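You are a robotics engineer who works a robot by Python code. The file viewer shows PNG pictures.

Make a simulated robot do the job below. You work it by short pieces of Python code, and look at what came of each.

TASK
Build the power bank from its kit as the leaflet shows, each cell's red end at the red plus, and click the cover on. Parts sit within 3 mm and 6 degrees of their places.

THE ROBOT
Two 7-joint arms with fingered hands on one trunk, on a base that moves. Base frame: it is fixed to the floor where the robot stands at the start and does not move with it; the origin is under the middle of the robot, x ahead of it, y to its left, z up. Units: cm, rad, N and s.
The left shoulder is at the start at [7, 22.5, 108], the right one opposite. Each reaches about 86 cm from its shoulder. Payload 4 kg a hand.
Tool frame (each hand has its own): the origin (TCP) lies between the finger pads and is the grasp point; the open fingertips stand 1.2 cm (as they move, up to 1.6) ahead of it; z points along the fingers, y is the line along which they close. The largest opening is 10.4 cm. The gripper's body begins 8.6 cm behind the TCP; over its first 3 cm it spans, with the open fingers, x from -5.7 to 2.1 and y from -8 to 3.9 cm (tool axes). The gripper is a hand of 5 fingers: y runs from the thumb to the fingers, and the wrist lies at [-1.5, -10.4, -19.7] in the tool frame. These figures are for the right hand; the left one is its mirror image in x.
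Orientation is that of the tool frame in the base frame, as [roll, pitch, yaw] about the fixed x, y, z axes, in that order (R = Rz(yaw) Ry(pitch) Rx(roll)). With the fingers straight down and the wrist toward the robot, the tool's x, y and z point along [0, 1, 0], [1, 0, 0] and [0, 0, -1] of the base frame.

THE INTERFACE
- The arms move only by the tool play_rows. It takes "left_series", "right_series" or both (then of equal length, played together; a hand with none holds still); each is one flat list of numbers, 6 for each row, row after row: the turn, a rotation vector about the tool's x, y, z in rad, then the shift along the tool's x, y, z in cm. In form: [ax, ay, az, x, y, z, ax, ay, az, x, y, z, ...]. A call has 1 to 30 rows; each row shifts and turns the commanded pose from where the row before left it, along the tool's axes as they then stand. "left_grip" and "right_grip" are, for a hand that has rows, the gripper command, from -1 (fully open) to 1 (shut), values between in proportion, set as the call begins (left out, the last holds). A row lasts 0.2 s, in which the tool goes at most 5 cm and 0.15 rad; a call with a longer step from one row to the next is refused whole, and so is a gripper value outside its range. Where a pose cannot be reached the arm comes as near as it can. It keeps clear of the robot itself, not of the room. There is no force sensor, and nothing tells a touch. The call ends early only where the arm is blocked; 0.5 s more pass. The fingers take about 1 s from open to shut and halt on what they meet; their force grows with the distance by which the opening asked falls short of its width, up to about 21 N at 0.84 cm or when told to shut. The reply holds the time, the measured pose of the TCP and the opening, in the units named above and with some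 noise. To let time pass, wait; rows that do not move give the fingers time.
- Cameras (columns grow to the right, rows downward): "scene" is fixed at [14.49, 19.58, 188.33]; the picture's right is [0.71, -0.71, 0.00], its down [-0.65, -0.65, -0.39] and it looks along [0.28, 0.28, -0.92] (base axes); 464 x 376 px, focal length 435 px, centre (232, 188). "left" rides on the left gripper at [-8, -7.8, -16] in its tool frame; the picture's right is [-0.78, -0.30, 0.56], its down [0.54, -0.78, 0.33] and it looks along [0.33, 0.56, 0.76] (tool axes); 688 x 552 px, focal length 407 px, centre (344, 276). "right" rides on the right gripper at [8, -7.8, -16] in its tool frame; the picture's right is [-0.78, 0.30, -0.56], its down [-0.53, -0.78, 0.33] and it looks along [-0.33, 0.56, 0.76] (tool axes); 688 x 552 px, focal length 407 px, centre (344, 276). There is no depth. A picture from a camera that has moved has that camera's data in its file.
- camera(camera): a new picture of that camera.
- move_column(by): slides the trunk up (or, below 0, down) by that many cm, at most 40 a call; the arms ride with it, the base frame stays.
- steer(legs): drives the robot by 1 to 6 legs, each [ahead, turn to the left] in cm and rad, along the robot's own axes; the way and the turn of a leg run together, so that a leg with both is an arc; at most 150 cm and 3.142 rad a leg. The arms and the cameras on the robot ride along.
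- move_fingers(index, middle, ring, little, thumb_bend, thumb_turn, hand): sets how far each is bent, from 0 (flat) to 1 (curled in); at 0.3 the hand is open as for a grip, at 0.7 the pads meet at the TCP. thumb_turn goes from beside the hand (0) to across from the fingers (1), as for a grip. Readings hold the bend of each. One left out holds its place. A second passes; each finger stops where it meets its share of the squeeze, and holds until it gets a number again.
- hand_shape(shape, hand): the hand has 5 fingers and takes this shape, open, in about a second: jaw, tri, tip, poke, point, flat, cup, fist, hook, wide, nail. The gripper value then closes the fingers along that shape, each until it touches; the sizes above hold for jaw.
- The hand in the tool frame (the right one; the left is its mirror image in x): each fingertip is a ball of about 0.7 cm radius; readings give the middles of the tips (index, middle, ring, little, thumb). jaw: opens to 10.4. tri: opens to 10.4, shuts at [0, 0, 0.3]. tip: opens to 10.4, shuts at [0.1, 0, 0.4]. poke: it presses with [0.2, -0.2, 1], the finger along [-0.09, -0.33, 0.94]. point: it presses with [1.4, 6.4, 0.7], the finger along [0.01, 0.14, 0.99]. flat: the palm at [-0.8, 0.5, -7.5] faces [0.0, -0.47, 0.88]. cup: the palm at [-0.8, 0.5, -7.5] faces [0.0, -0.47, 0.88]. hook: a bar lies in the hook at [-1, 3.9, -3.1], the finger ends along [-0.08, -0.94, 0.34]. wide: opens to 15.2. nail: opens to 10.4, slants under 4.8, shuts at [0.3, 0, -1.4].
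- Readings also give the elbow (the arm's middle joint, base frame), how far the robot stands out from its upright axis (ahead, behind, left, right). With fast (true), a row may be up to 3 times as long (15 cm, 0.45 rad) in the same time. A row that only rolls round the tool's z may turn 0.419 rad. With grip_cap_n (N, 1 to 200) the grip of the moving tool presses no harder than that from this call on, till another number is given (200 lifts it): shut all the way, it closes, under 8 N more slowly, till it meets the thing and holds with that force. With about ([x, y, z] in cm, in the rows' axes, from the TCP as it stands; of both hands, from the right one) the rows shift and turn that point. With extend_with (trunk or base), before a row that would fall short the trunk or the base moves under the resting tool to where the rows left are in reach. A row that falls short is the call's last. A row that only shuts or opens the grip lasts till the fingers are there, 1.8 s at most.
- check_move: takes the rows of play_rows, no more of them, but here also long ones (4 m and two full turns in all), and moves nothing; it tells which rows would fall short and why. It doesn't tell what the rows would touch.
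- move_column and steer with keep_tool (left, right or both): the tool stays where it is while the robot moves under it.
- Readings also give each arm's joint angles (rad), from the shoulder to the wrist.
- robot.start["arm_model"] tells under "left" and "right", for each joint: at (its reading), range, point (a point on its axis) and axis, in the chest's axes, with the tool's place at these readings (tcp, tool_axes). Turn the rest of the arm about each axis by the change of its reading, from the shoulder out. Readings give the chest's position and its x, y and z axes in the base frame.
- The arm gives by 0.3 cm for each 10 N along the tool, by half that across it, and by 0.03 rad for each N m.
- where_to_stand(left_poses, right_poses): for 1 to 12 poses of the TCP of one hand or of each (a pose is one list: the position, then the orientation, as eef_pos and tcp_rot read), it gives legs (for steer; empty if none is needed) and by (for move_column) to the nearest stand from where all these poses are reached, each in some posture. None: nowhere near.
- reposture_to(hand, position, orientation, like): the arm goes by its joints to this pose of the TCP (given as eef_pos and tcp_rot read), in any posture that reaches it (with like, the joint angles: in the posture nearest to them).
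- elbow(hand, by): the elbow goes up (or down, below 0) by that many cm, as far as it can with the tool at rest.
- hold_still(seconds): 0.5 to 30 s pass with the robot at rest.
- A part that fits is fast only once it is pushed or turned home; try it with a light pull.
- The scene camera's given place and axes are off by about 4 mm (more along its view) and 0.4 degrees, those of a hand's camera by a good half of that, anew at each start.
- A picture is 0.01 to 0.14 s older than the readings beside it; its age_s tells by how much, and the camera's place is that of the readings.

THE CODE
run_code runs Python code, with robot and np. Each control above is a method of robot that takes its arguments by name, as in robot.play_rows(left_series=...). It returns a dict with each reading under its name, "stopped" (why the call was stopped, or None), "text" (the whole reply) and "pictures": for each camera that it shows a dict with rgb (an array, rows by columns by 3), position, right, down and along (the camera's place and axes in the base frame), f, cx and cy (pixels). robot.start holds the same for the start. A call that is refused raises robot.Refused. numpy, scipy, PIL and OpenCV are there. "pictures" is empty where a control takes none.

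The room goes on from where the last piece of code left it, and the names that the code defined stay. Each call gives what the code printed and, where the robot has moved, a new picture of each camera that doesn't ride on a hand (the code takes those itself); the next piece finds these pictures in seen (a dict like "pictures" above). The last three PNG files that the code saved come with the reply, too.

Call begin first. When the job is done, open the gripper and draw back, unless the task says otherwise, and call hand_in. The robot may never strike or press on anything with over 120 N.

Request:
begin()

```text
The code runs in /workdir/runs/start0.
clock: 0.0
left_eef_pos: [31.45, 43.06, 103.47]
left_tcp_rot: [3.141, 0.0, 1.57]
left_width: 10.36
left_shape: jaw
left_bend: [0.3, 0.3, 0.3, 0.3, 0.3, 0.97]
left_fingertips: [[-0.63, 5.84, 0.23], [1.13, 5.85, 0.41], [2.81, 5.98, 0.0], [4.31, 5.66, -1.88], [0.03, -5.93, 0.2]]
left_joint angles: [-0.483, 1.236, 1.367, 2.283, 1.604, -1.826, 0.394]
left_elbow: [3.02, 54.48, 99.7]
right_eef_pos: [43.85, 5.18, 110.91]
right_tcp_rot: [3.141, 0.0, 1.57]
right_width: 10.38
right_shape: jaw
right_bend: [0.3, 0.3, 0.3, 0.3, 0.3, 0.97]
right_fingertips: [[0.59, 5.85, 0.36], [-1.06, 5.85, 0.39], [-2.8, 5.95, 0.03], [-4.35, 5.62, -1.91], [0.04, -5.91, 0.26]]
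right_joint angles: [2.046, 0.178, -1.318, 1.775, -1.696, 1.82, -1.581]
right_elbow: [35.76, -26.29, 123.26]
trunk travel left (down, up): [-57.5, 36.5]
robot x, y, heading: [0.24, 0.12, -0.002]
stands out: [51.4, 27.0, 60.9, 32.3]
chest position: [0.02, -0.09, 107.97]
chest axes: [[1.0, 0.0, -0.0001], [0.0, 1.0, -0.0002], [0.0001, 0.0002, 1.0]]
at 0 s; pictures: scene
```

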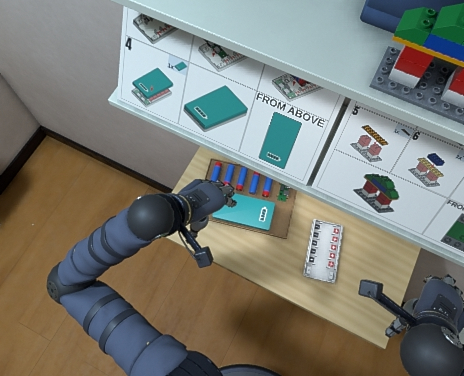

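```python
from PIL import Image
import numpy as np, json
print(robot.start.keys())
print(robot.start['arm_model'])
def save(img,name,scale=1):
    im=Image.fromarray(img)
    if scale!=1: im=im.resize((int(im.width*scale),int(im.height*scale)),Image.LANCZOS)
    im.save(name)
P={}
for c in ['scene','left','right']:
    r=robot.camera(camera=c)
    P[c]=r['pictures'][c]
    print(c,{k:v for k,v in P[c].items() if k!='rgb'})
save(P['scene']['rgb'],'scene.png',3)
save(P['left']['rgb'],'left.png',1.5)
save(P['right']['rgb'],'right.png',1.5)
```

```text
dict_keys(['stopped', 'text', 'clock', 'left_eef_pos', 'left_tcp_rot', 'left_width', 'left_shape', 'left_bend', 'left_fingertips', 'left_joint angles', 'left_elbow', 'right_eef_pos', 'right_tcp_rot', 'right_width', 'right_shape', 'right_bend', 'right_fingertips', 'right_joint angles', 'right_elbow', 'trunk travel left (down, up)', 'robot x, y, heading', 'stands out', 'chest position', 'chest axes', 'pictures', 'arm_model'])
{'left': {'at': [-0.48276, 1.23482, 1.36572, 2.28324, 1.60361, -1.82579, 0.39497], 'range': [[-1.15192, 2.96706], [-0.40143, 2.56563], [-2.56563, 2.56563], [0.03491, 2.51327], [-2.86234, 2.86234], [-2.00713, 2.00713], [-3.00197, 3.00197]], 'point': [[6.99, 15.48, 0.01], [6.99, 22.48, 0.01], [5.47, 31.82, -2.88], [3.16, 54.28, -8.17], [9.29, 52.43, -0.33], [21.12, 44.56, 15.24], [24.43, 44.56, 10.85]], 'axis': [[0.0, -1.0, -0.0002], [0.8858, 0.0001, -0.4641], [0.153, -0.9442, 0.2918], [0.778, -0.067, -0.6247], [-0.5611, 0.3731, -0.7389], [-0.3079, -0.9227, -0.2321], [-0.6019, 0.0, 0.7985]], 'slides': [False, False, False, False, False, False, False], 'tcp': [31.56, 43.07, -4.48], 'tool_axes': [[0.0008, 1.0, 0.0006], [1.0, -0.0008, 0.0001], [0.0001, 0.0006, -1.0]]}, 'right': {'at': [2.04465, 0.17715, -1.3172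, 1.77465, -1.69576, 1.82108, -1.58127], 'range': [[-1.15192, 2.96706], [-0.40143, 2.56563], [-2.56563, 2.56563], [0.03491, 2.51327], [-2.86234, 2.86234], [-2.00713, 2.00713], [-3.00197, 3.00197]], 'point': [[6.99, -15.52, 0.0], [6.99, -22.52, 0.0], [15.66, -24.27, 4.45], [35.96, -26.44, 15.43], [36.3, -16.79, 18.46], [33.33, 3.64, 22.76], [36.64, 3.64, 18.37]], 'axis': [[0.0, -1.0, -0.0002], [0.4565, 0.0002, -0.8897], [0.8758, -0.1764, 0.4493], [-0.4812, -0.2471, 0.8411], [-0.1407, 0.9688, 0.2041], [-0.7985, 0.0108, -0.6019], [0.6019, 0.0001, -0.7986]], 'slides': [False, False, False, False, False, False, False], 'tcp': [43.78, 5.14, 3.04], 'tool_axes': [[0.0001, 1.0, 0.0003], [1.0, -0.0001, 0.0001], [0.0001, 0.0003, -1.0]]}}
scene {'position': array([ 14.49,  19.58, 188.33]), 'right': array([ 0.7076, -0.7066,  0.    ]), 'down': array([-0.6496, -0.6505, -0.3935]), 'along': array([ 0.2781,  0.2785, -0.9193]), 'f': 435.1, 'cx': 232.0, 'cy': 188.0, 'age_s': 0.117}
left {'position': array([ 23.78,  35.04, 119.47]), 'right': array([-0.2969, -0.7756, -0.5571]), 'down': array([-0.7774,  0.5351, -0.3307]), 'along': array([ 0.5546,  0.3349, -0.7617]), 'f': 407.4, 'cx': 344.0, 'cy': 276.0, 'age_s': 0.1}
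right {'position': array([ 36.09,  13.37, 126.99]), 'right': array([ 0.295 , -0.7762,  0.5572]), 'down': array([-0.7772, -0.5343, -0.3327]), 'along': array([ 0.5559, -0.3349, -0.7609]), 'f': 407.4, 'cx': 344.0, 'cy': 276.0, 'age_s': 0.089}
at 0 s; pictures: scene.png, left.png, right.png
```

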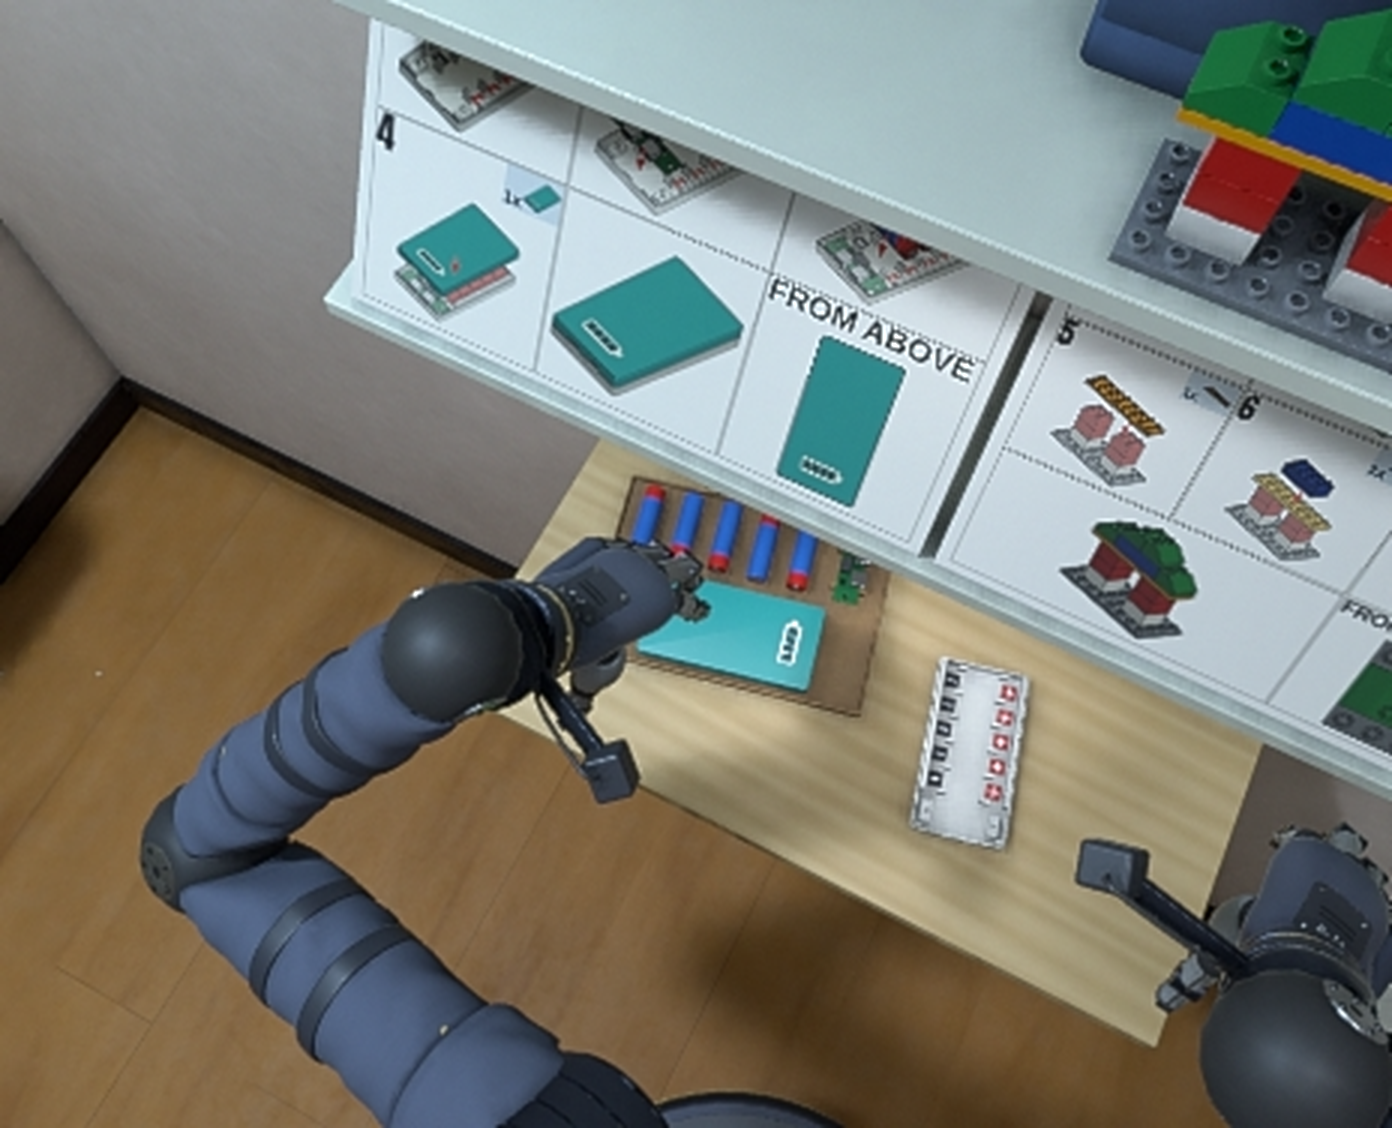

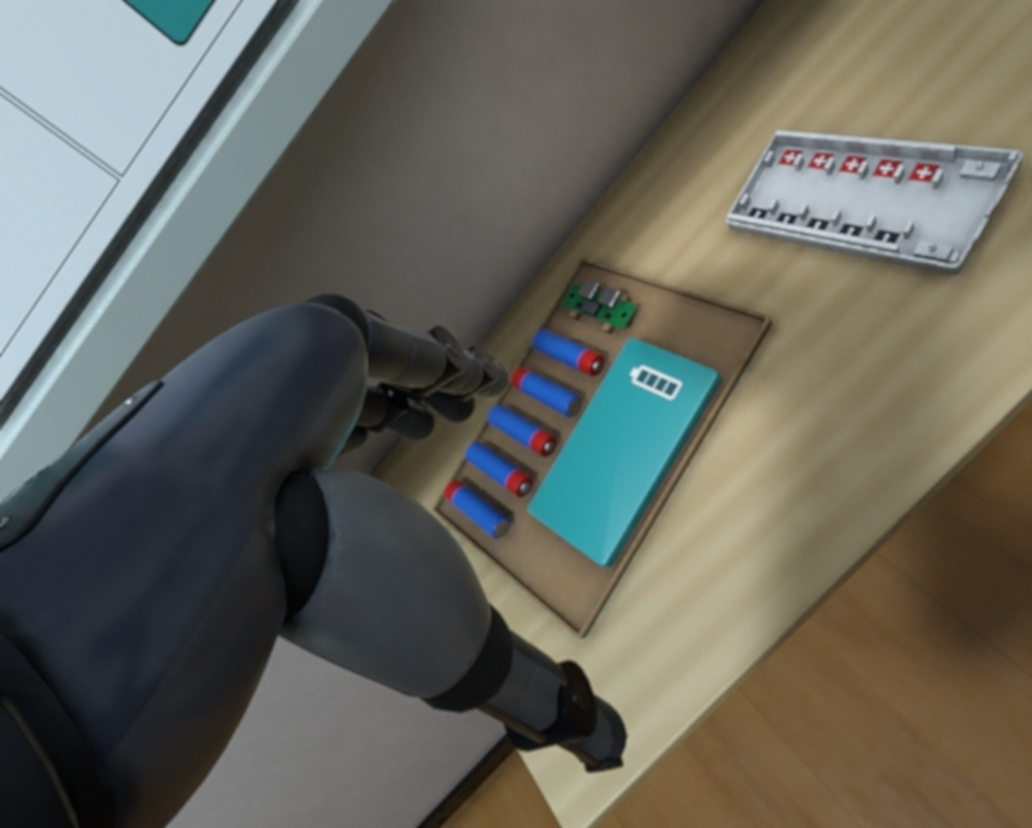

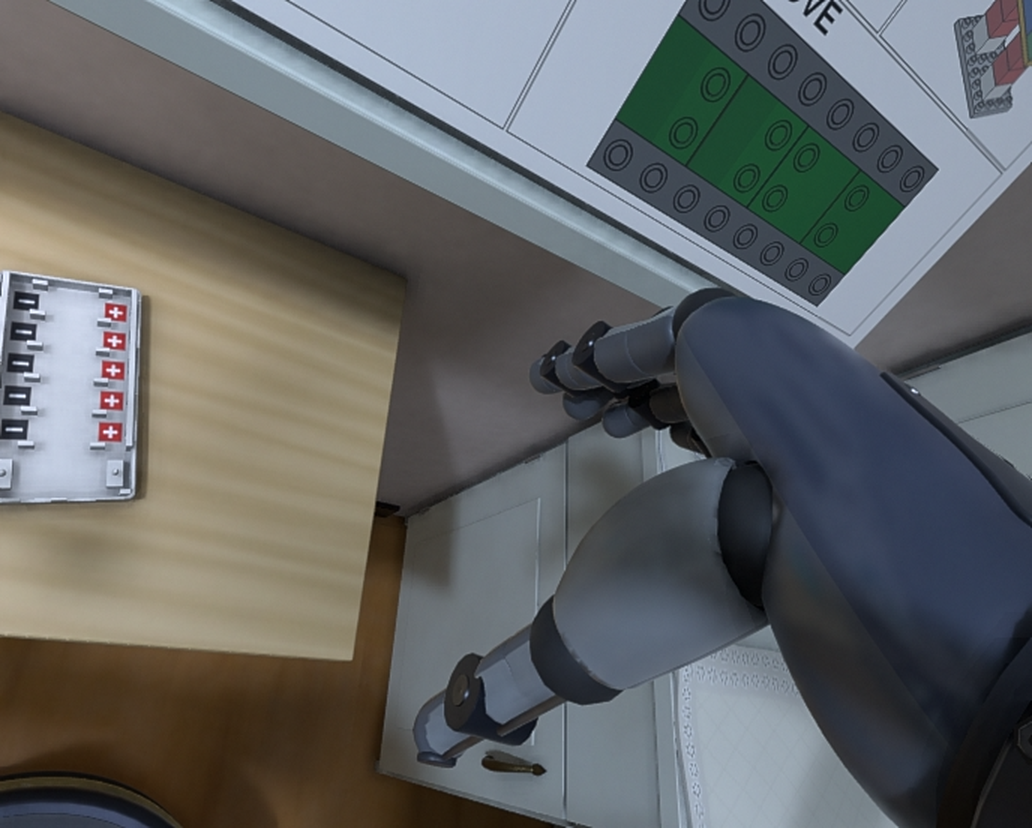

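```python
from scipy.spatial.transform import Rotation as Rot
import cv2
np.set_printoptions(precision=2,suppress=True,linewidth=160)
def ray(p,u,v):
    d=np.array(p['along'])+np.array(p['right'])*(u-p['cx'])/p['f']+np.array(p['down'])*(v-p['cy'])/p['f']
    return np.array(p['position'],float),d/np.linalg.norm(d)
def tri(obs):
    A=np.zeros((3,3));b=np.zeros(3);rs=[]
    for p,u,v in obs:
        o,d=ray(p,u,v);M=np.eye(3)-np.outer(d,d);A+=M;b+=M@o;rs.append((o,M))
    x=np.linalg.solve(A,b)
    return x,[round(float(np.linalg.norm(M@(x-o))),2) for o,M in rs]
def onz(p,u,v,z):
    o,d=ray(p,u,v);return o+d*(z-o[2])/d[2]
def proj(p,X):
    X=np.asarray(X,float)-p['position']
    z=X@p['along']
    return np.stack([p['cx']+p['f']*(X@p['right'])/z,p['cy']+p['f']*(X@p['down'])/z],-1)
S,L,R_=P['scene'],P['left'],P['right']
def t3(s=None,l=None,r=None):
    obs=[]
    if s: obs.append((S,s[0]/3,s[1]/3))
    if l: obs.append((L,l[0]/1.5,l[1]/1.5))
    if r: obs.append((R_,r[0]/1.5,r[1]/1.5))
    return tri(obs)
print('case far plus',t3((1030,675),(777,131),(140,289)))
print('case near plus',t3((1005,850),(1022,150),(135,500)))
print('case near minus',t3((910,830),(958,268)))
print('case far minus',t3((945,657),(726,222),(5,271)))
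print('tray near right',t3((860,714),(770,318)))
print('tray far left',t3((635,478),(437,508)))
print('table near right',t3((1158,1046),None,(352,659)))
print('cover nr',t3((808,690),(720,372)))
print('cover fr',t3((825,606),(632,338)))
print('leaflet cover corner',t3((852,506),(183,44)))
print('leaflet line',t3((1268,703),None,(507,131)))
print('leaflet base corner',t3((1325,722),None,(587,165)))
```

```text
case far plus (array([59.54, 24.27, 81.43]), [0.26, 0.36, 0.18])
case near plus (array([46.46, 16.24, 81.69]), [0.19, 0.13, 0.08])
case near minus (array([42.34, 22.71, 81.45]), [0.16, 0.16])
case far minus (array([55.74, 30.67, 81.  ]), [0.3, 0.35, 0.26])
tray near right (array([47.13, 32.26, 80.06]), [0.27, 0.27])
tray far left (array([49.47, 62.89, 79.45]), [0.16, 0.16])
table near right (array([43.4 , -1.62, 81.35]), [0.12, 0.12])
cover nr (array([45.63, 36.92, 79.99]), [0.23, 0.23])
cover fr (array([52.59, 41.18, 79.58]), [0.3, 0.3])
leaflet cover corner (array([ 45.74,  40.31, 114.64]), [2.6, 2.6])
leaflet line (array([ 54.22,  11.88, 114.76]), [0.02, 0.02])
leaflet base corner (array([ 55.48,   8.92, 115.  ]), [0.01, 0.01])
at 0 s; pictures: none, as the robot has not moved
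```

```python
for n,(u,v) in dict(t_nr=(1158,1046),t_front=(500,712),t_farL=(602,438),t_L=(518,575),t_R=(1262,745)).items():
    print(n,onz(S,u/3,v/3,80))
for n,(u,v) in dict(t_nr=(352,659),t_fr=(407,278),back=(0,112),front=(0,635)).items():
    print('R',n,onz(R_,u/1.5,v/1.5,80))
for n,(u,v) in dict(t_nl=(562,826),front=(1031,392),back=(765,0),backl=(372,475)).items():
    print('L',n,onz(L,u/1.5,v/1.5,80))
for z in (110,112,114):
    print(z,'ledge',onz(S,326/3,300/3,z),onz(S,1391/3,780/3,z), onz(R_,215/1.5,0,z),onz(R_,660/1.5,290/1.5,z),onz(R_,140/1.5,0,z),onz(R_,640/1.5,310/1.5,z), onz(L,390/1.5,0,z),onz(L,0,500/1.5,z))
print(t3((780,472),(183,44)))
print(t3((716,457),(120,180)))
print(t3((852,506),(183,44)))
```

```text
t_nr [43.86 -1.97 80.  ]
t_front [25.53 54.51 80.  ]
t_farL [50.12 67.79 80.  ]
t_L [35.17 62.95 80.  ]
t_R [69.54  6.44 80.  ]
R t_nr [43.52 -1.97 80.  ]
R t_fr [76.51  8.74 80.  ]
R back [66.52 39.11 80.  ]
R front [36.98 17.79 80.  ]
L t_nl [24.09 59.54 80.  ]
L front [34.54 24.1  80.  ]
L back [73.35 17.3  80.  ]
L backl [56.32 69.02 80.  ]
110 ledge [ 33.98  76.52 110.  ] [ 58.04   3.24 110.  ] [ 55.75  21.96 110.  ] [ 59.76   1.   110.  ] [ 53.52  23.13 110.  ] [ 57.59   1.83 110.  ] [ 49.37  38.   110.  ] [ 43.29  64.9  110.  ]
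112 ledge [ 33.48  75.06 112.  ] [ 56.93   3.66 112.  ] [ 53.43  20.95 112.  ] [ 56.97   2.45 112.  ] [ 51.47  21.98 112.  ] [ 55.06   3.19 112.  ] [ 43.97  37.38 112.  ] [ 39.17  58.59 112.  ]
114 ledge [ 32.98  73.61 114.  ] [ 55.82   4.07 114.  ] [ 51.12  19.94 114.  ] [ 54.19   3.91 114.  ] [ 49.41  20.83 114.  ] [ 52.53   4.55 114.  ] [ 38.56  36.75 114.  ] [ 35.05  52.29 114.  ]
(array([ 44.9 ,  42.65, 114.87]), [0.1, 0.1])
(array([ 42.92,  46.45, 114.45]), [0.15, 0.15])
(array([ 45.74,  40.31, 114.64]), [2.6, 2.6])
at 0 s; pictures: none, as the robot has not moved
```

```python
TH=np.radians(17.6)
A_=np.array([np.cos(TH),np.sin(TH),0]);B_=np.array([-np.sin(TH),np.cos(TH),0]);Z_=np.array([0,0,1.])
def ab(p): p=np.asarray(p,float); return np.stack([p@A_,p@B_,p[...,2]],-1)
def W(a,b,z): return a*A_+b*B_+z*Z_
ST={'last':robot.start}
def upd(r):
    if 'left_eef_pos' in r: ST['last']=r
    return r
def rpy2R(e): return Rot.from_euler('xyz',e).as_matrix()
def R2rpy(R): return Rot.from_matrix(R).as_euler('xyz')
def meas(h,r=None):
    r=r or ST['last']; return np.array(r[h+'_eef_pos'],float),rpy2R(r[h+'_tcp_rot'])
RD=np.array([[0,1,0],[1,0,0],[0,0,-1.]]).T
def Rz(d): return Rot.from_euler('z',d,degrees=True).as_matrix()
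def Ry(d): return Rot.from_euler('y',d,degrees=True).as_matrix()
def Rx(d): return Rot.from_euler('x',d,degrees=True).as_matrix()
def ori(yaw,tilt=0,roll=0):
    # yaw: heading of tool y (deg), tilt: fingers lifted forward
    return Rz(yaw)@Ry(-tilt)@Rx(roll)@RD
def mkrows(p0,R0,p1,R1,step=3.0,astep=0.12,n=None):
    rv=Rot.from_matrix(R0.T@R1).as_rotvec()
    if n is None: n=max(1,int(np.ceil(max(np.linalg.norm(p1-p0)/step,np.linalg.norm(rv)/astep))))
    rows=[];R=R0.copy();dp=(p1-p0)/n
    for i in range(n):
        rows.append(np.r_[rv/n,R.T@dp]);R=R@Rot.from_rotvec(rv/n).as_matrix()
    return rows
def flat(rows): return [float(x) for r in rows for x in r]
def chk(h,p1,R1):
    p0,R0=meas(h);rows=mkrows(p0,R0,np.array(p1,float),R1,step=4,astep=0.14)
    r=robot.check_move(**{h+'_series':flat(rows)});return r['text']
print(chk('left',[25,50,115],ori(0,45)))
r=robot.camera(camera='left');print(r.keys());print(r['text'])
```

```text
every row is in reach
left fingertips at the last pose, as now bent (base frame): [[29.5, 49.5, 118.9], [29.6, 51.2, 118.9], [29.4, 52.9, 119.3], [27.8, 54.4, 120.4], [21.1, 50.1, 110.7]]
dict_keys(['stopped', 'text', 'taken', 'pictures'])
taken
at 0 s; pictures: scene
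```

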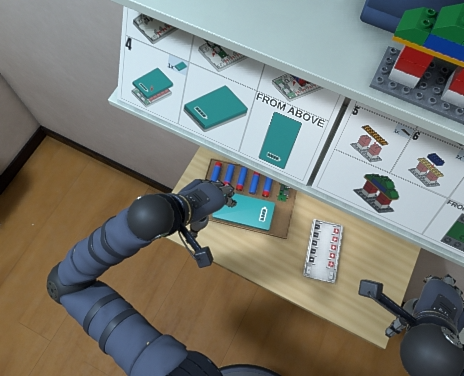

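```python
CMD={'left':meas('left'),'right':meas('right')}
def status(r,h):
    p,R=meas(h,r)
    print(h,'t',r['clock'],'stop',r['stopped'],'pos',p,'abz',ab(p),'rpy',np.degrees(r[h+'_tcp_rot']),'w',r[h+'_width'],'elbow',ab(r[h+'_elbow']),'err',p-CMD[h][0],np.degrees(Rot.from_matrix(R@CMD[h][1].T).as_rotvec()))
def go(h,p1=None,R1=None,step=3.0,astep=0.12,n=None,grip=None,quiet=False,**kw):
    p0,R0=CMD[h]
    p1=p0.copy() if p1 is None else np.array(p1,float)
    R1=R0.copy() if R1 is None else R1
    rows=mkrows(p0,R0,p1,R1,step,astep,n)
    for i in range(0,len(rows),30):
        a={h+'_series':flat(rows[i:i+30])}
        if grip is not None: a[h+'_grip']=float(grip)
        a.update(kw)
        r=upd(robot.play_rows(**a))
        if r['stopped']:
            CMD[h]=meas(h,r);print('STOPPED',r['text']);return r
    CMD[h]=(p1,R1)
    if not quiet: status(r,h)
    return r
def cam(c,name=None,scale=1.5):
    p=robot.camera(camera=c)['pictures'][c]
    if name: save(p['rgb'],name,scale)
    return p
r=go('left',[25,50,115],ori(0,45))
print(r['text'])
L1=cam('left','left.png',2)
```

```text
left t 2.0 stop None pos [ 25.05  50.07 115.01] abz [ 39.02  40.15 115.01] rpy [134.99  -0.06  89.95] w 10.36 elbow [18.96 46.73 90.46] err [0.05 0.07 0.01] [ 0.06 -0.01 -0.05]
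clock: 2.0
left_eef_pos: [25.05, 50.07, 115.01]
left_tcp_rot: [2.356, -0.001, 1.57]
left_width: 10.36
left_shape: jaw
left_bend: [0.3, 0.3, 0.3, 0.3, 0.3, 0.97]
left_fingertips: [[-0.63, 5.84, 0.23], [1.13, 5.85, 0.41], [2.81, 5.98, 0.0], [4.31, 5.66, -1.88], [0.03, -5.93, 0.2]]
left_joint angles: [-0.143, 0.948, 1.756, 2.213, 1.684, -1.714, 0.028]
left_elbow: [3.94, 50.27, 90.46]
right_eef_pos: [43.87, 5.19, 110.91]
right_tcp_rot: [3.141, 0.0, 1.57]
right_width: 10.38
right_shape: jaw
right_bend: [0.3, 0.3, 0.3, 0.3, 0.3, 0.97]
right_fingertips: [[0.59, 5.85, 0.36], [-1.06, 5.85, 0.39], [-2.8, 5.95, 0.03], [-4.35, 5.62, -1.91], [0.04, -5.91, 0.26]]
right_joint angles: [2.046, 0.176, -1.318, 1.772, -1.695, 1.822, -1.583]
right_elbow: [35.76, -26.29, 123.26]
left joints allow a turn about the tool's z of: [1.745, -1.571]
trunk travel left (down, up): [-57.5, 36.5]
robot x, y, heading: [0.24, 0.12, -0.002]
stands out: [51.4, 27.0, 57.2, 32.2]
chest position: [0.03, -0.09, 107.92]
chest axes: [[1.0, 0.0, -0.0002], [0.0, 1.0, -0.0002], [0.0002, 0.0002, 1.0]]
at 2 s; pictures: scene, left.png
```

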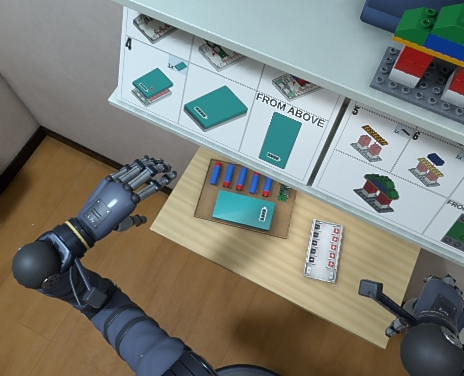

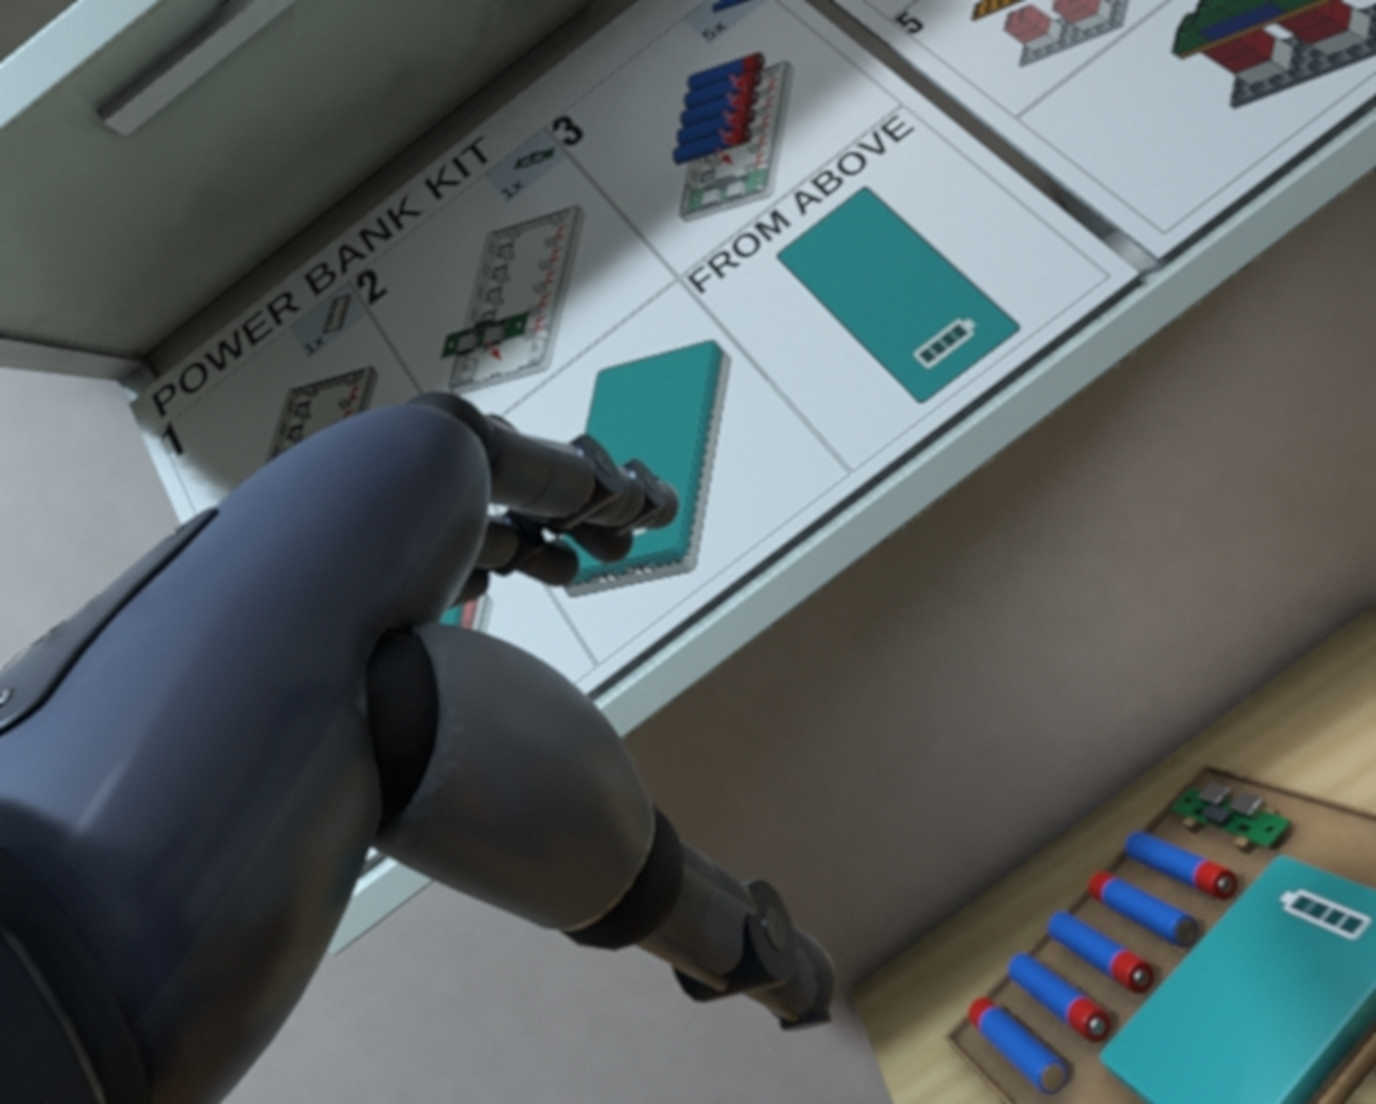

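```python
def plane(p,uv1,uv2,s):
    o,d1=ray(p,uv1[0]/s,uv1[1]/s);_,d2=ray(p,uv2[0]/s,uv2[1]/s);n=np.cross(d1,d2);n/=np.linalg.norm(n);return n,n@o
def line2(pl1,pl2,bs=(0,30,60)):
    for b in bs:
        print('   ',ab(np.linalg.solve(np.array([pl1[0],pl2[0],B_]),[pl1[1],pl2[1],b])))
print('ledge top front');line2(plane(S,(326,300),(1391,776),3),plane(L1,(600,705),(1376,143),2))
print('ledge bottom front');line2(plane(L1,(625,735),(1376,178),2),plane(L,(392,0),(0,495),1.5))
print('ledge bottom front');line2(plane(L1,(625,735),(1376,178),2),plane(R_,(130,0),(640,308),1.5))
print('top shelf');line2(plane(S,(345,5),(1391,440),3),plane(L1,(0,128),(160,0),2))
print(ab(tri([(L1,922/2,403/2),(S,780/3,472/3)])[0]),ab(tri([(L1,779/2,256/2),(S,823/3,337/3)])[0]))
print('table back left',ab(onz(L1,850/2,990/2,80)),ab(onz(L1,1376/2,608/2,80)))
```

```text
ledge top front
    [ 55.48  -0.   111.89]
    [ 54.72  30.   112.65]
    [ 53.97  60.   113.42]
ledge bottom front
    [ 50.28   0.   112.19]
    [ 61.25  30.   109.28]
    [ 72.21  60.   106.38]
ledge bottom front
    [ 56.77  -0.   110.36]
    [ 60.94  30.   109.37]
    [ 65.12  60.   108.38]
top shelf
    [ 53.68   0.   143.78]
    [ 53.65  30.   143.95]
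    [ 53.62  60.   144.11]
[ 55.65  26.9  114.87] [ 60.34  27.02 123.83]
table back left [74.71 49.58 80.  ] [74.61  2.95 80.  ]
at 2 s; pictures: none, as the robot has not moved
```

```python
p=W(45,50,128);R=ori(10,45)
print(chk('left',p,R))
r=go('left',p,R)
L2=cam('left','left.png',2)
```

```text
every row is in reach
left fingertips at the last pose, as now bent (base frame): [[32.2, 61.4, 131.9], [32.1, 63.1, 131.9], [31.6, 64.7, 132.2], [29.8, 65.9, 133.4], [23.9, 60.5, 123.7]]
left t 3.8 stop None pos [ 27.77  61.25 128.13] abz [ 44.99  49.99 128.13] rpy [134.99   0.17  99.75] w 10.39 elbow [ 22.06  50.99 103.71] err [-0.01 -0.02  0.13] [-0.17 -0.04 -0.25]
at 4 s; pictures: scene, left.png
```

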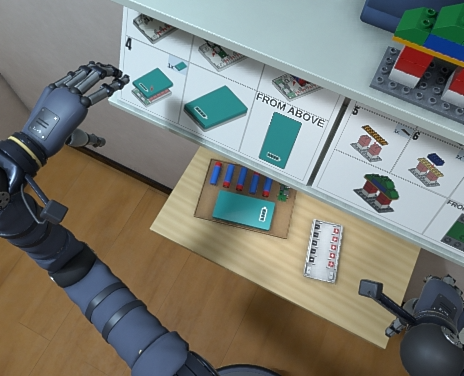

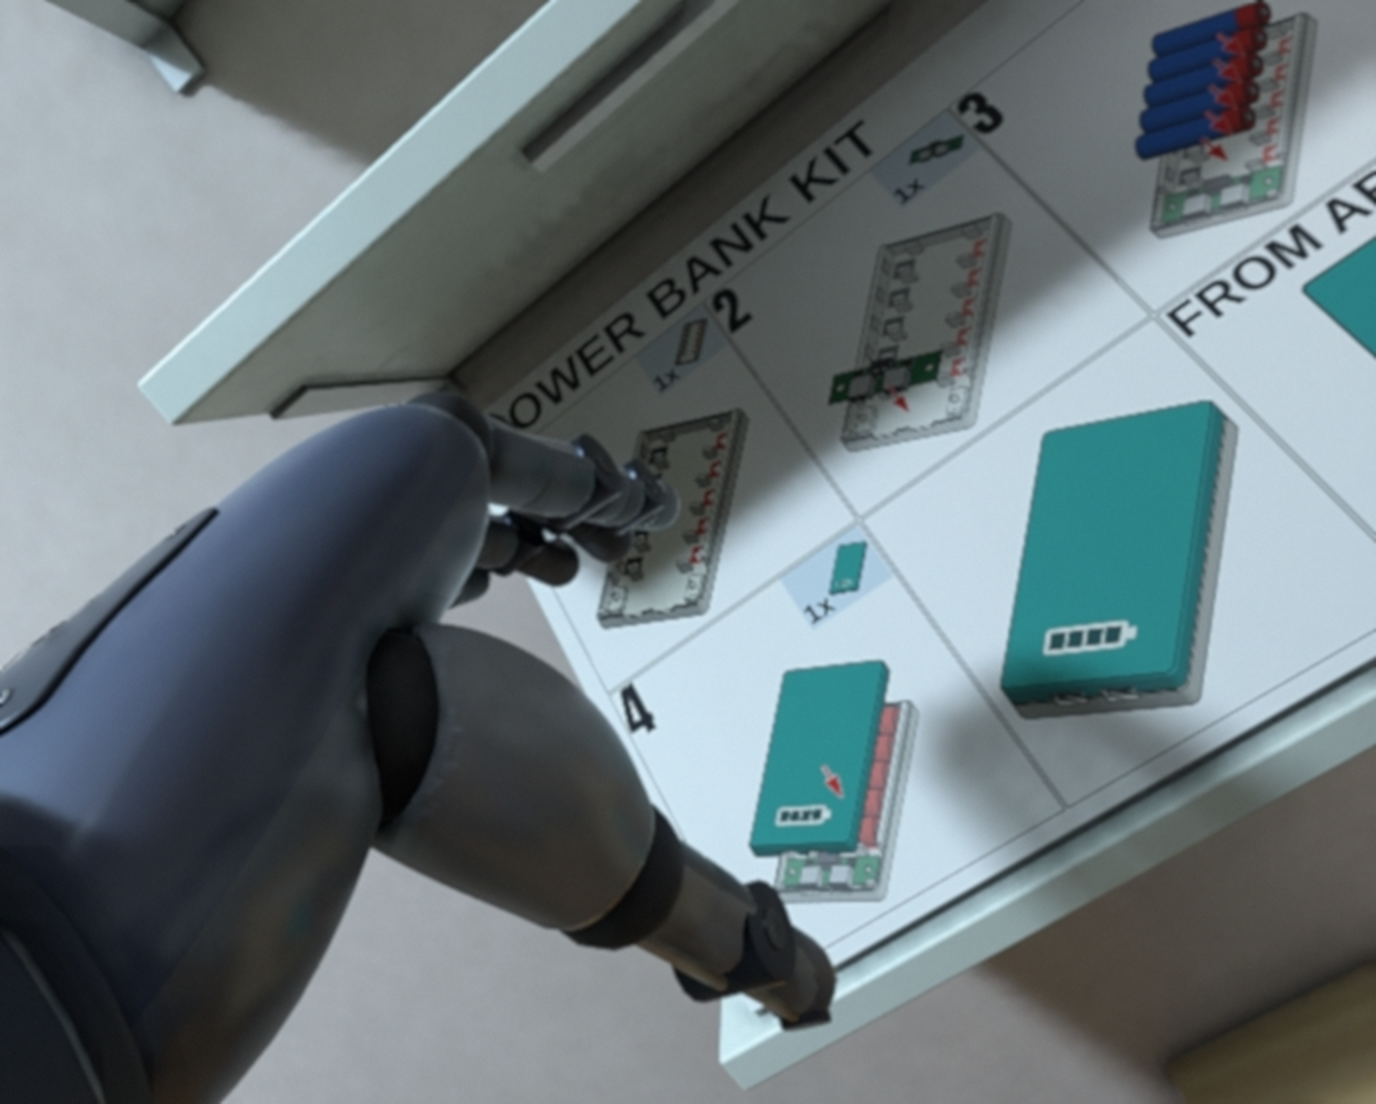

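```python
def crop(p,box,name,scale=6,s=1):
    x0,y0,x1,y1=[int(v/s) for v in box]
    im=Image.fromarray(p['rgb'] if isinstance(p,dict) else p).crop((x0,y0,x1,y1));im=im.resize((im.width*scale,im.height*scale),Image.BICUBIC);im.save(name)
crop(L2,(780,0,1376,480),'c1.png',5,2)
crop(L2,(720,380,1270,930),'c2.png',4,2)
print('ledge top corner',[ab(x) if i==0 else x for i,x in enumerate(tri([(L2,720/2,1062/2),(S,326/3,300/3)]))])
print('ledge bottom corner',[ab(x) if i==0 else x for i,x in enumerate(tri([(L2,745/2,1089/2),(L1,332/2,953/2)]))])
```

```text
ledge top corner [array([ 54.71,  61.84, 111.78]), [0.24, 0.24]]
ledge bottom corner [array([ 52.9,  60.8, 111.8]), [0.05, 0.05]]
at 4 s; pictures: c1.png, c2.png
```

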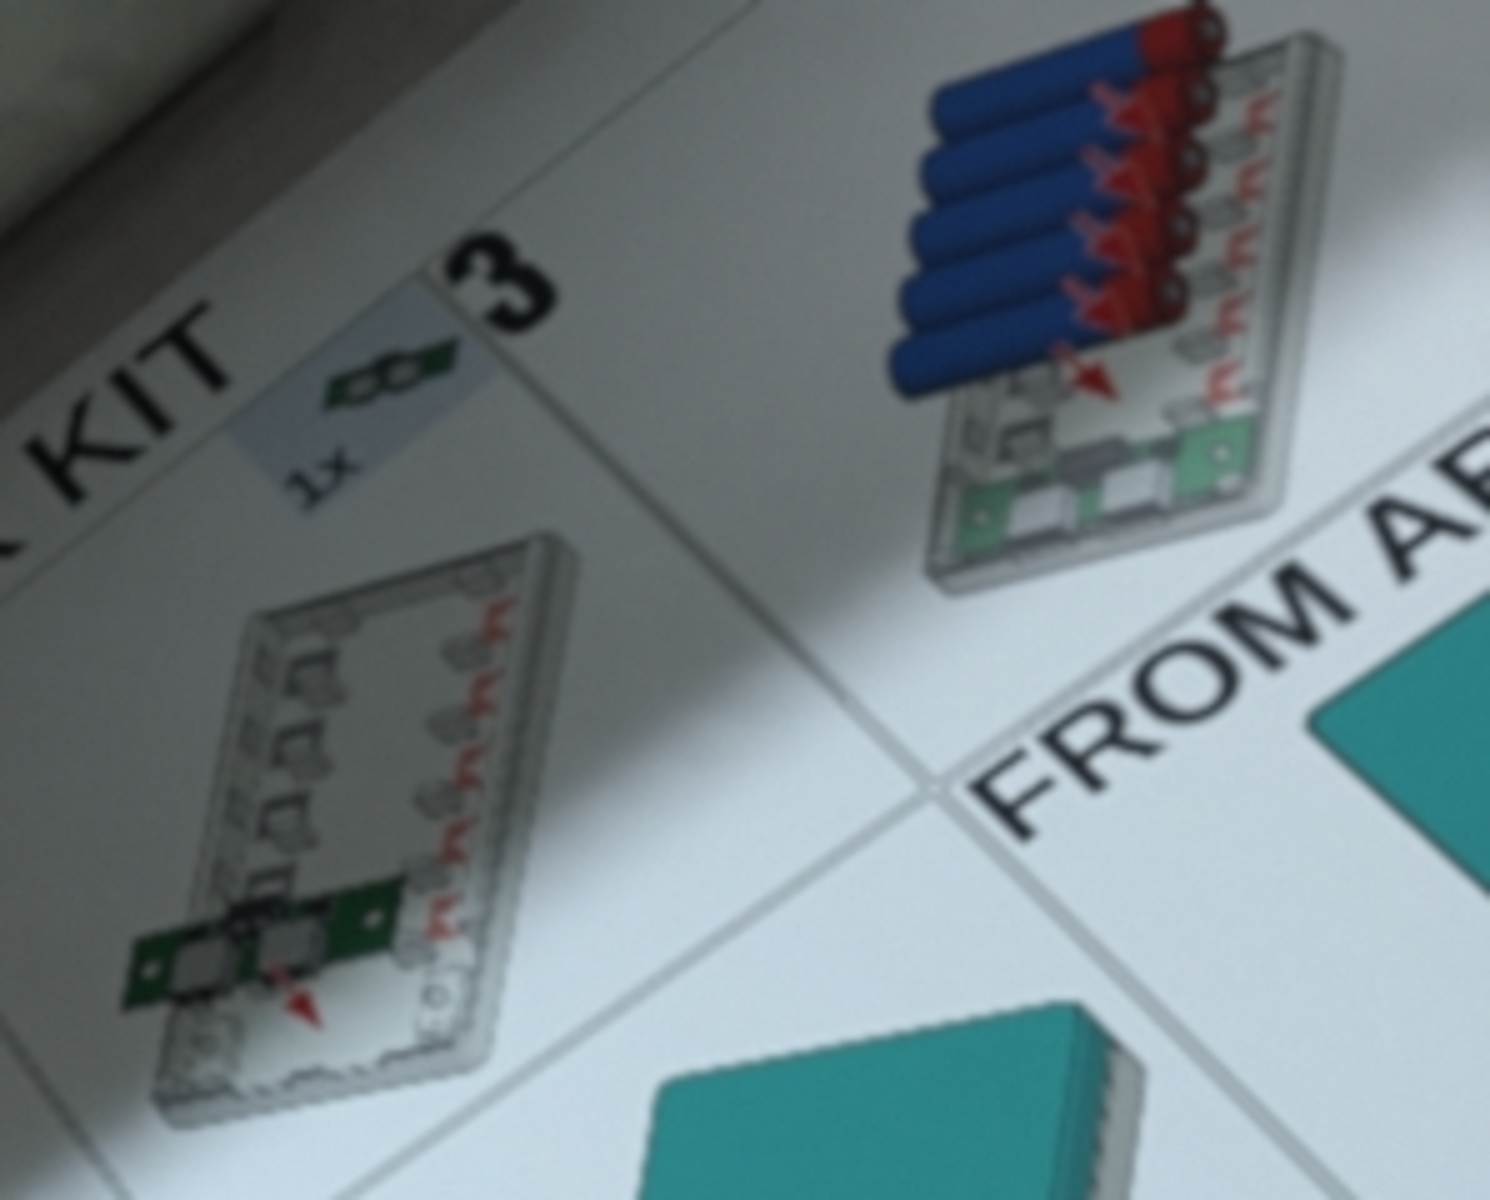

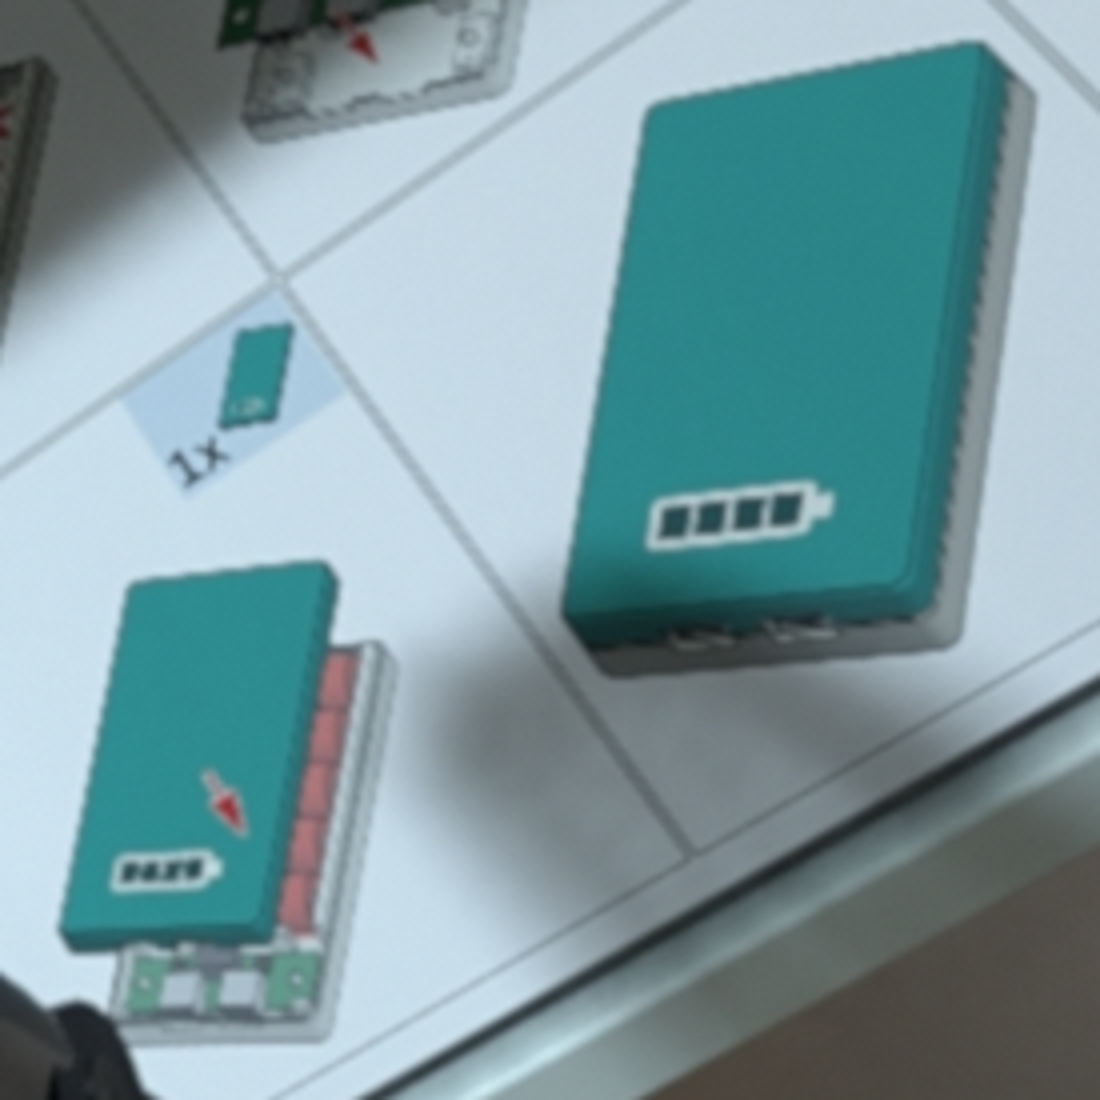

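```python
AM=robot.start['arm_model']
def fk(h,q):
    m=AM[h];Rc=np.eye(3);t=np.zeros(3);pts=[];axs=[]
    for i in range(7):
        p=np.array(m['point'][i]);a=np.array(m['axis'][i]);a=a/np.linalg.norm(a)
        pts.append(Rc@p+t);axs.append(Rc@a)
        Ri=Rot.from_rotvec(a*(q[i]-m['at'][i])).as_matrix()
        t=t+Rc@(p-Ri@p);Rc=Rc@Ri
    return Rc@np.array(m['tcp'])+t,Rc@np.array(m['tool_axes']).T,np.array(pts),np.array(axs)
r=ST['last']
p,R,pts,axs=fk('left',r['left_joint angles'])
print(p+r['chest position'],r['left_eef_pos'],R2rpy(R),r['left_tcp_rot'],pts[3]+r['chest position'],r['left_elbow'])
def tt(*o):
    x,e=tri([(p,u/s,v/s) for p,u,v,s in o]);return ab(x),e
print('c1 near end',tt((L1,1052,1075,2),(L,500,526,1.5)))
print('c2 near end',tt((L1,1097,1025,2),(L,522,486,1.5)))
print('c5 near end',tt((L1,1225,882,2),(L,596,365,1.5),(S,797,586,3)))
for n,uv in dict(c1f=(655,490),c1n=(643,545),c2f=(695,497),c3f=(733,504),c3n=(718,568),c4f=(771,517),c4n=(758,576),c5n=(797,586),brd=(850,578)).items(): print(n,ab(onz(S,uv[0]/3,uv[1]/3,81)))
for n,uv in dict(c1f=(978,1008),c1n=(1052,1075),c2f=(1018,963),c2n=(1097,1025),c3f=(1057,921),c3n=(1140,977),c4f=(1098,882),c4n=(1185,930),c5f=(1135,843),c5n=(1225,882),brd=(1232,815)).items(): print(n,ab(onz(L1,uv[0]/2,uv[1]/2,80)))
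```

```text
[ 27.8   61.17 128.11] [27.77, 61.25, 128.13] [2.35 0.   1.74] [2.356, 0.003, 1.741] [  5.9   55.18 103.82] [5.61, 55.27, 103.71]
c1 near end (array([58.43, 40.48, 81.49]), [0.1, 0.1])
c2 near end (array([59.22, 37.02, 81.63]), [0.17, 0.17])
c5 near end (array([62.56, 26.38, 80.83]), [0.32, 0.22, 0.29])
c1f [65.33 42.19 81.  ]
c1n [59.97 40.55 81.  ]
c2f [66.39 38.61 81.  ]
c3f [67.35 35.21 81.  ]
c3n [61.07 33.53 81.  ]
c4f [67.77 31.55 81.  ]
c4n [62.03 30.02 81.  ]
c5n [62.76 26.52 81.  ]
brd [65.63 22.66 81.  ]
c1f [66.46 42.14 80.  ]
c1n [59.74 40.53 80.  ]
c2f [67.51 38.43 80.  ]
c2n [60.62 36.9  80.  ]
c3f [68.44 34.77 80.  ]
c3n [61.5 33.3 80. ]
c4f [69.09 31.05 80.  ]
c4n [62.28 29.56 80.  ]
c5f [69.95 27.43 80.  ]
c5n [63.33 25.84 80.  ]
brd [67.06 22.07 80.  ]
at 4 s; pictures: none, as the robot has not moved
```

```python
def ik(h,p,R,q0,iters=60,elb=None):
    rng=np.array(AM[h]['range']);q=np.array(q0,float)
    for it in range(iters):
        pc,Rc,pts,axs=fk(h,q)
        e=np.r_[(p-pc)/30,Rot.from_matrix(R@Rc.T).as_rotvec()]
        J=np.r_[np.cross(axs,pc-pts).T/30,axs.T]
        if np.linalg.norm(e)<1e-4: break
        free=np.ones(7,bool)
        for k in range(3):
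            Jf=J*free
            dq=Jf.T@np.linalg.solve(Jf@Jf.T+1e-3*np.eye(6),e)
            bad=((q<=rng[:,0]+1e-6)&(dq<0))|((q>=rng[:,1]-1e-6)&(dq>0))
            if not bad.any(): break
            free&=~bad
        m=np.abs(dq).max()
        if m>0.4: dq*=0.4/m
        q=np.clip(q+dq,rng[:,0],rng[:,1])
    return q,np.linalg.norm(e)
def clear_pts(X):
    # distance of world points to shelf, wall, table
    x=ab(X);a,b,z=x[...,0],x[...,1],x[...,2]
    def box(a0,a1,b0,b1,z0,z1):
        return np.sqrt(np.maximum(np.maximum(a0-a,a-a1),0)**2+np.maximum(np.maximum(b0-b,b-b1),0)**2+np.maximum(np.maximum(z0-z,z-z1),0)**2)
    return np.stack([box(53.3,80,-30,62,110,146),box(75,90,-100,200,0,300),box(40.5,80,-16,50,70,82)],-1)
def armclear(pts):
    seg=np.array([pts[3]+(pts[5]-pts[3])*t for t in np.linspace(0,1,12)]+[pts[1]+(pts[3]-pts[1])*t for t in np.linspace(0,1,12)])
    return clear_pts(seg).min(0)
rs=np.random.RandomState(0)
def scan(h,p,R,chest,head,n=25):
    Rb=Rz(head);rng=np.array(AM[h]['range']);out=[]
    for i in range(n):
        q0=rng.mean(1)+(rs.rand(7)-.5)*(rng[:,1]-rng[:,0])*.8
        q,e=ik(h,Rb.T@(p-chest),Rb.T@R,q0,40)
        if e<2e-3:
            pts=fk(h,q)[2]@Rb.T+chest
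            out.append((np.minimum(q-rng[:,0],rng[:,1]-q).min(),q,ab(pts[3]),armclear(pts)))
    out.sort(key=lambda x:-x[0]);return out
poses=[('left',W(62.5,37.8,82),-60),('left',W(65.5,27,82),-60),('left',W(62,9,83),31),('left',W(53,7,83),31),('left',W(55,30,82),30),('left',W(55.7,7,83),-59),
('right',W(61.5,41.3,82),120),('right',W(66,22.5,82),120),('right',W(62,9,83),31),('right',W(50,6,83),31)]
import time
t0=time.time()
for chest,head in [(np.array([0,0,108.]),0),(W(8,20,100),17.6)]:
    print('chest',chest,head)
    for h,p,y in poses:
        o=scan(h,p,ori(y),chest,head,14)
        print(h,ab(p),y,len(o),*( [round(o[0][0],2),*o[0][1:]] if o else []))
print(time.time()-t0)
```

```text
chest [  0.   0. 108.] 0
left [62.5 37.8 82. ] -60 9 0.2 [-0.95  2.34 -0.37  1.1   0.56  1.18  0.95] [ 39.25  36.45 119.59] [ 1.78 13.28 19.72]
left [65.5 27.  82. ] -60 13 0.53 [ 0.75  1.05 -0.46  1.22 -1.47  1.48  2.03] [34.42 42.27 96.76] [ 8.28 10.28 15.57]
left [62.  9. 83.] 31 9 0.41 [ 1.18  0.91 -1.25  1.92  0.71 -1.6   1.46] [ 40.36  36.94 100.37] [ 7.5  23.5  18.37]
left [53.  7. 83.] 31 9 0.3 [ 1.94  0.82 -2.2   2.21 -2.2   1.39 -1.09] [ 41.94  34.33 115.53] [11.11 32.5  20.72]
left [55. 30. 82.] 30 9 0.33 [-0.24  2.05 -0.3   2.18  0.79 -0.74  1.72] [ 27.53  45.92 121.69] [12.09 30.52 19.72]
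left [55.7  7.  83. ] -59 10 0.54 [ 0.59  0.8  -0.36  1.85  1.31 -1.47 -0.45] [34.42 36.9  89.45] [ 7.28 20.27  9.62]
right [61.5 41.3 82. ] 120 0
right [66.  22.5 82. ] 120 0
right [62.  9. 83.] 31 10 0.01 [ 1.5  -0.39 -1.67  0.85  1.09 -1.01  0.87] [ 32.47 -18.71 105.72] [ 7.36 22.82 20.72]
right [50.  6. 83.] 31 8 0.29 [ 1.4  -0.11 -1.57  1.57  0.8  -1.34  1.2 ] [ 32.14 -27.89 102.34] [15.   34.82 20.71]
chest [  1.58  21.48 100.  ] 17.6
left [62.5 37.8 82. ] -60 9 0.88 [ 1.57  0.9  -1.52  1.62  1.98 -1.11 -0.73] [ 37.04  67.11 100.09] [ 8.28 13.28 19.5 ]
left [65.5 27.  82. ] -60 10 0.71 [ 1.31  0.56 -1.11  1.48  1.63 -1.29 -0.52] [43.23 58.35 93.39] [ 8.28 10.28 13.69]
left [62.  9. 83.] 31 6 0.3 [ 1.95 -0.1  -1.91  1.47  1.35 -1.38  1.84] [ 45.56  37.25 111.46] [ 5.58 23.5  20.72]
left [53.  7. 83.] 31 5 0.28 [ 1.79 -0.12 -1.68  1.68  1.2  -1.7   2.01] [ 46.74  36.51 107.02] [ 7.2  28.26 20.72]
left [55. 30. 82.] 30 5 0.3 [ 1.84  0.61 -1.79  2.21  1.08 -1.55  1.85] [ 42.3   59.75 107.  ] [11.31 30.52 19.72]
left [55.7  7.  83. ] -59 5 0.59 [ 1.42  0.19 -1.31  1.62  1.4  -1.16  0.06] [47.48 46.89 95.75] [ 7.28 20.27 13.75]
right [61.5 41.3 82. ] 120 4 0.19 [ 1.6  -0.21 -1.56  0.79 -1.07  1.15  2.26] [ 46.81   6.39 100.95] [ 8.28  9.8  18.78]
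right [66.  22.5 82. ] 120 2 0.52 [ 1.35  0.19 -1.06  1.09  1.68 -1.49 -0.95] [47.11 -7.13 93.66] [ 8.28  5.3  11.66]
right [62.  9. 83.] 31 11 0.52 [ 1.48  0.74 -1.38  2.    1.02 -1.38  1.03] [ 40.6  -23.33  98.08] [ 7.36 22.82 17.06]
right [50.  6. 83.] 31 6 0.07 [ 2.12  0.9  -2.05  2.44  1.1  -1.13  1.44] [ 34.1  -27.29 110.67] [15.   34.82 20.73]
7.72320294380188
at 4 s; pictures: none, as the robot has not moved
```

```python
r=go('left',[15,55,112],ori(30,30))
p=np.array([0,62,112.]);R=ori(95,25)
print(chk('left',p,R))
print(chk('right',[34,-8,105],ori(20)))
```

```text
left t 5.9 stop None pos [ 15.05  54.85 111.98] abz [ 30.93  47.73 111.98] rpy [149.94   0.   120.15] w 10.39 elbow [ 8.27 48.54 93.71] err [ 0.05 -0.15 -0.02] [ 0.03 -0.05  0.15]
left hand would fall short: row 9 (row 9: joint 1, 6 at its end (1 is at the shoulder); short by 0.7 cm and 0.052 rad; another posture of the arm reaches the last pose; with extend_with the robot looks for a place from which the rows are in reach)
left fingertips at the last pose, as now bent (base frame): [[0.2, 67.6, 114.3], [-1.5, 67.6, 114.2], [-3.2, 67.4, 114.7], [-4.6, 66.2, 116.3], [0.5, 56.9, 109.4]]
every row is in reach
right fingertips at the last pose, as now bent (base frame): [[39.2, -5.5, 104.8], [39.9, -7.0, 104.7], [40.4, -8.6, 105.1], [40.8, -10.1, 107.0], [28.4, -10.1, 104.9]]
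at 6 s; pictures: scene
```

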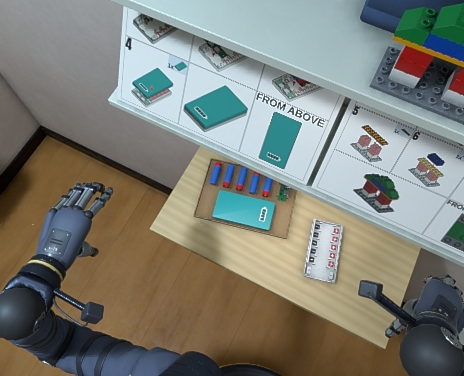

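```python
p=np.array([10,66,112.]);R=ori(75,25)
t=chk('left',p,R);print(t)
if t.startswith('every'): r=go('left',p,R)
cam('left','left.png',1.2)
r=go('right',[34,-8,105],ori(20))
cam('right','right.png',1.2);
```

```text
every row is in reach
left fingertips at the last pose, as now bent (base frame): [[12.1, 71.2, 114.2], [10.5, 71.8, 114.2], [8.8, 72.1, 114.6], [7.1, 71.5, 116.2], [8.7, 61.1, 109.4]]
left t 7.7 stop None pos [ 10.06  66.1  112.05] abz [ 29.58  59.96 112.05] rpy [155.21  -0.06 165.13] w 10.39 elbow [ 4.27 49.37 98.31] err [0.06 0.1  0.05] [-0.19  0.11  0.13]
right t 9.8 stop None pos [ 33.82  -7.98 105.23] abz [ 29.82 -17.83 105.23] rpy [-179.91    0.11  109.89] w 10.37 elbow [ 15.28 -50.11 120.11] err [-0.18  0.02  0.23] [-0.14  0.05 -0.11]
at 10 s; pictures: scene, left.png, right.png
```

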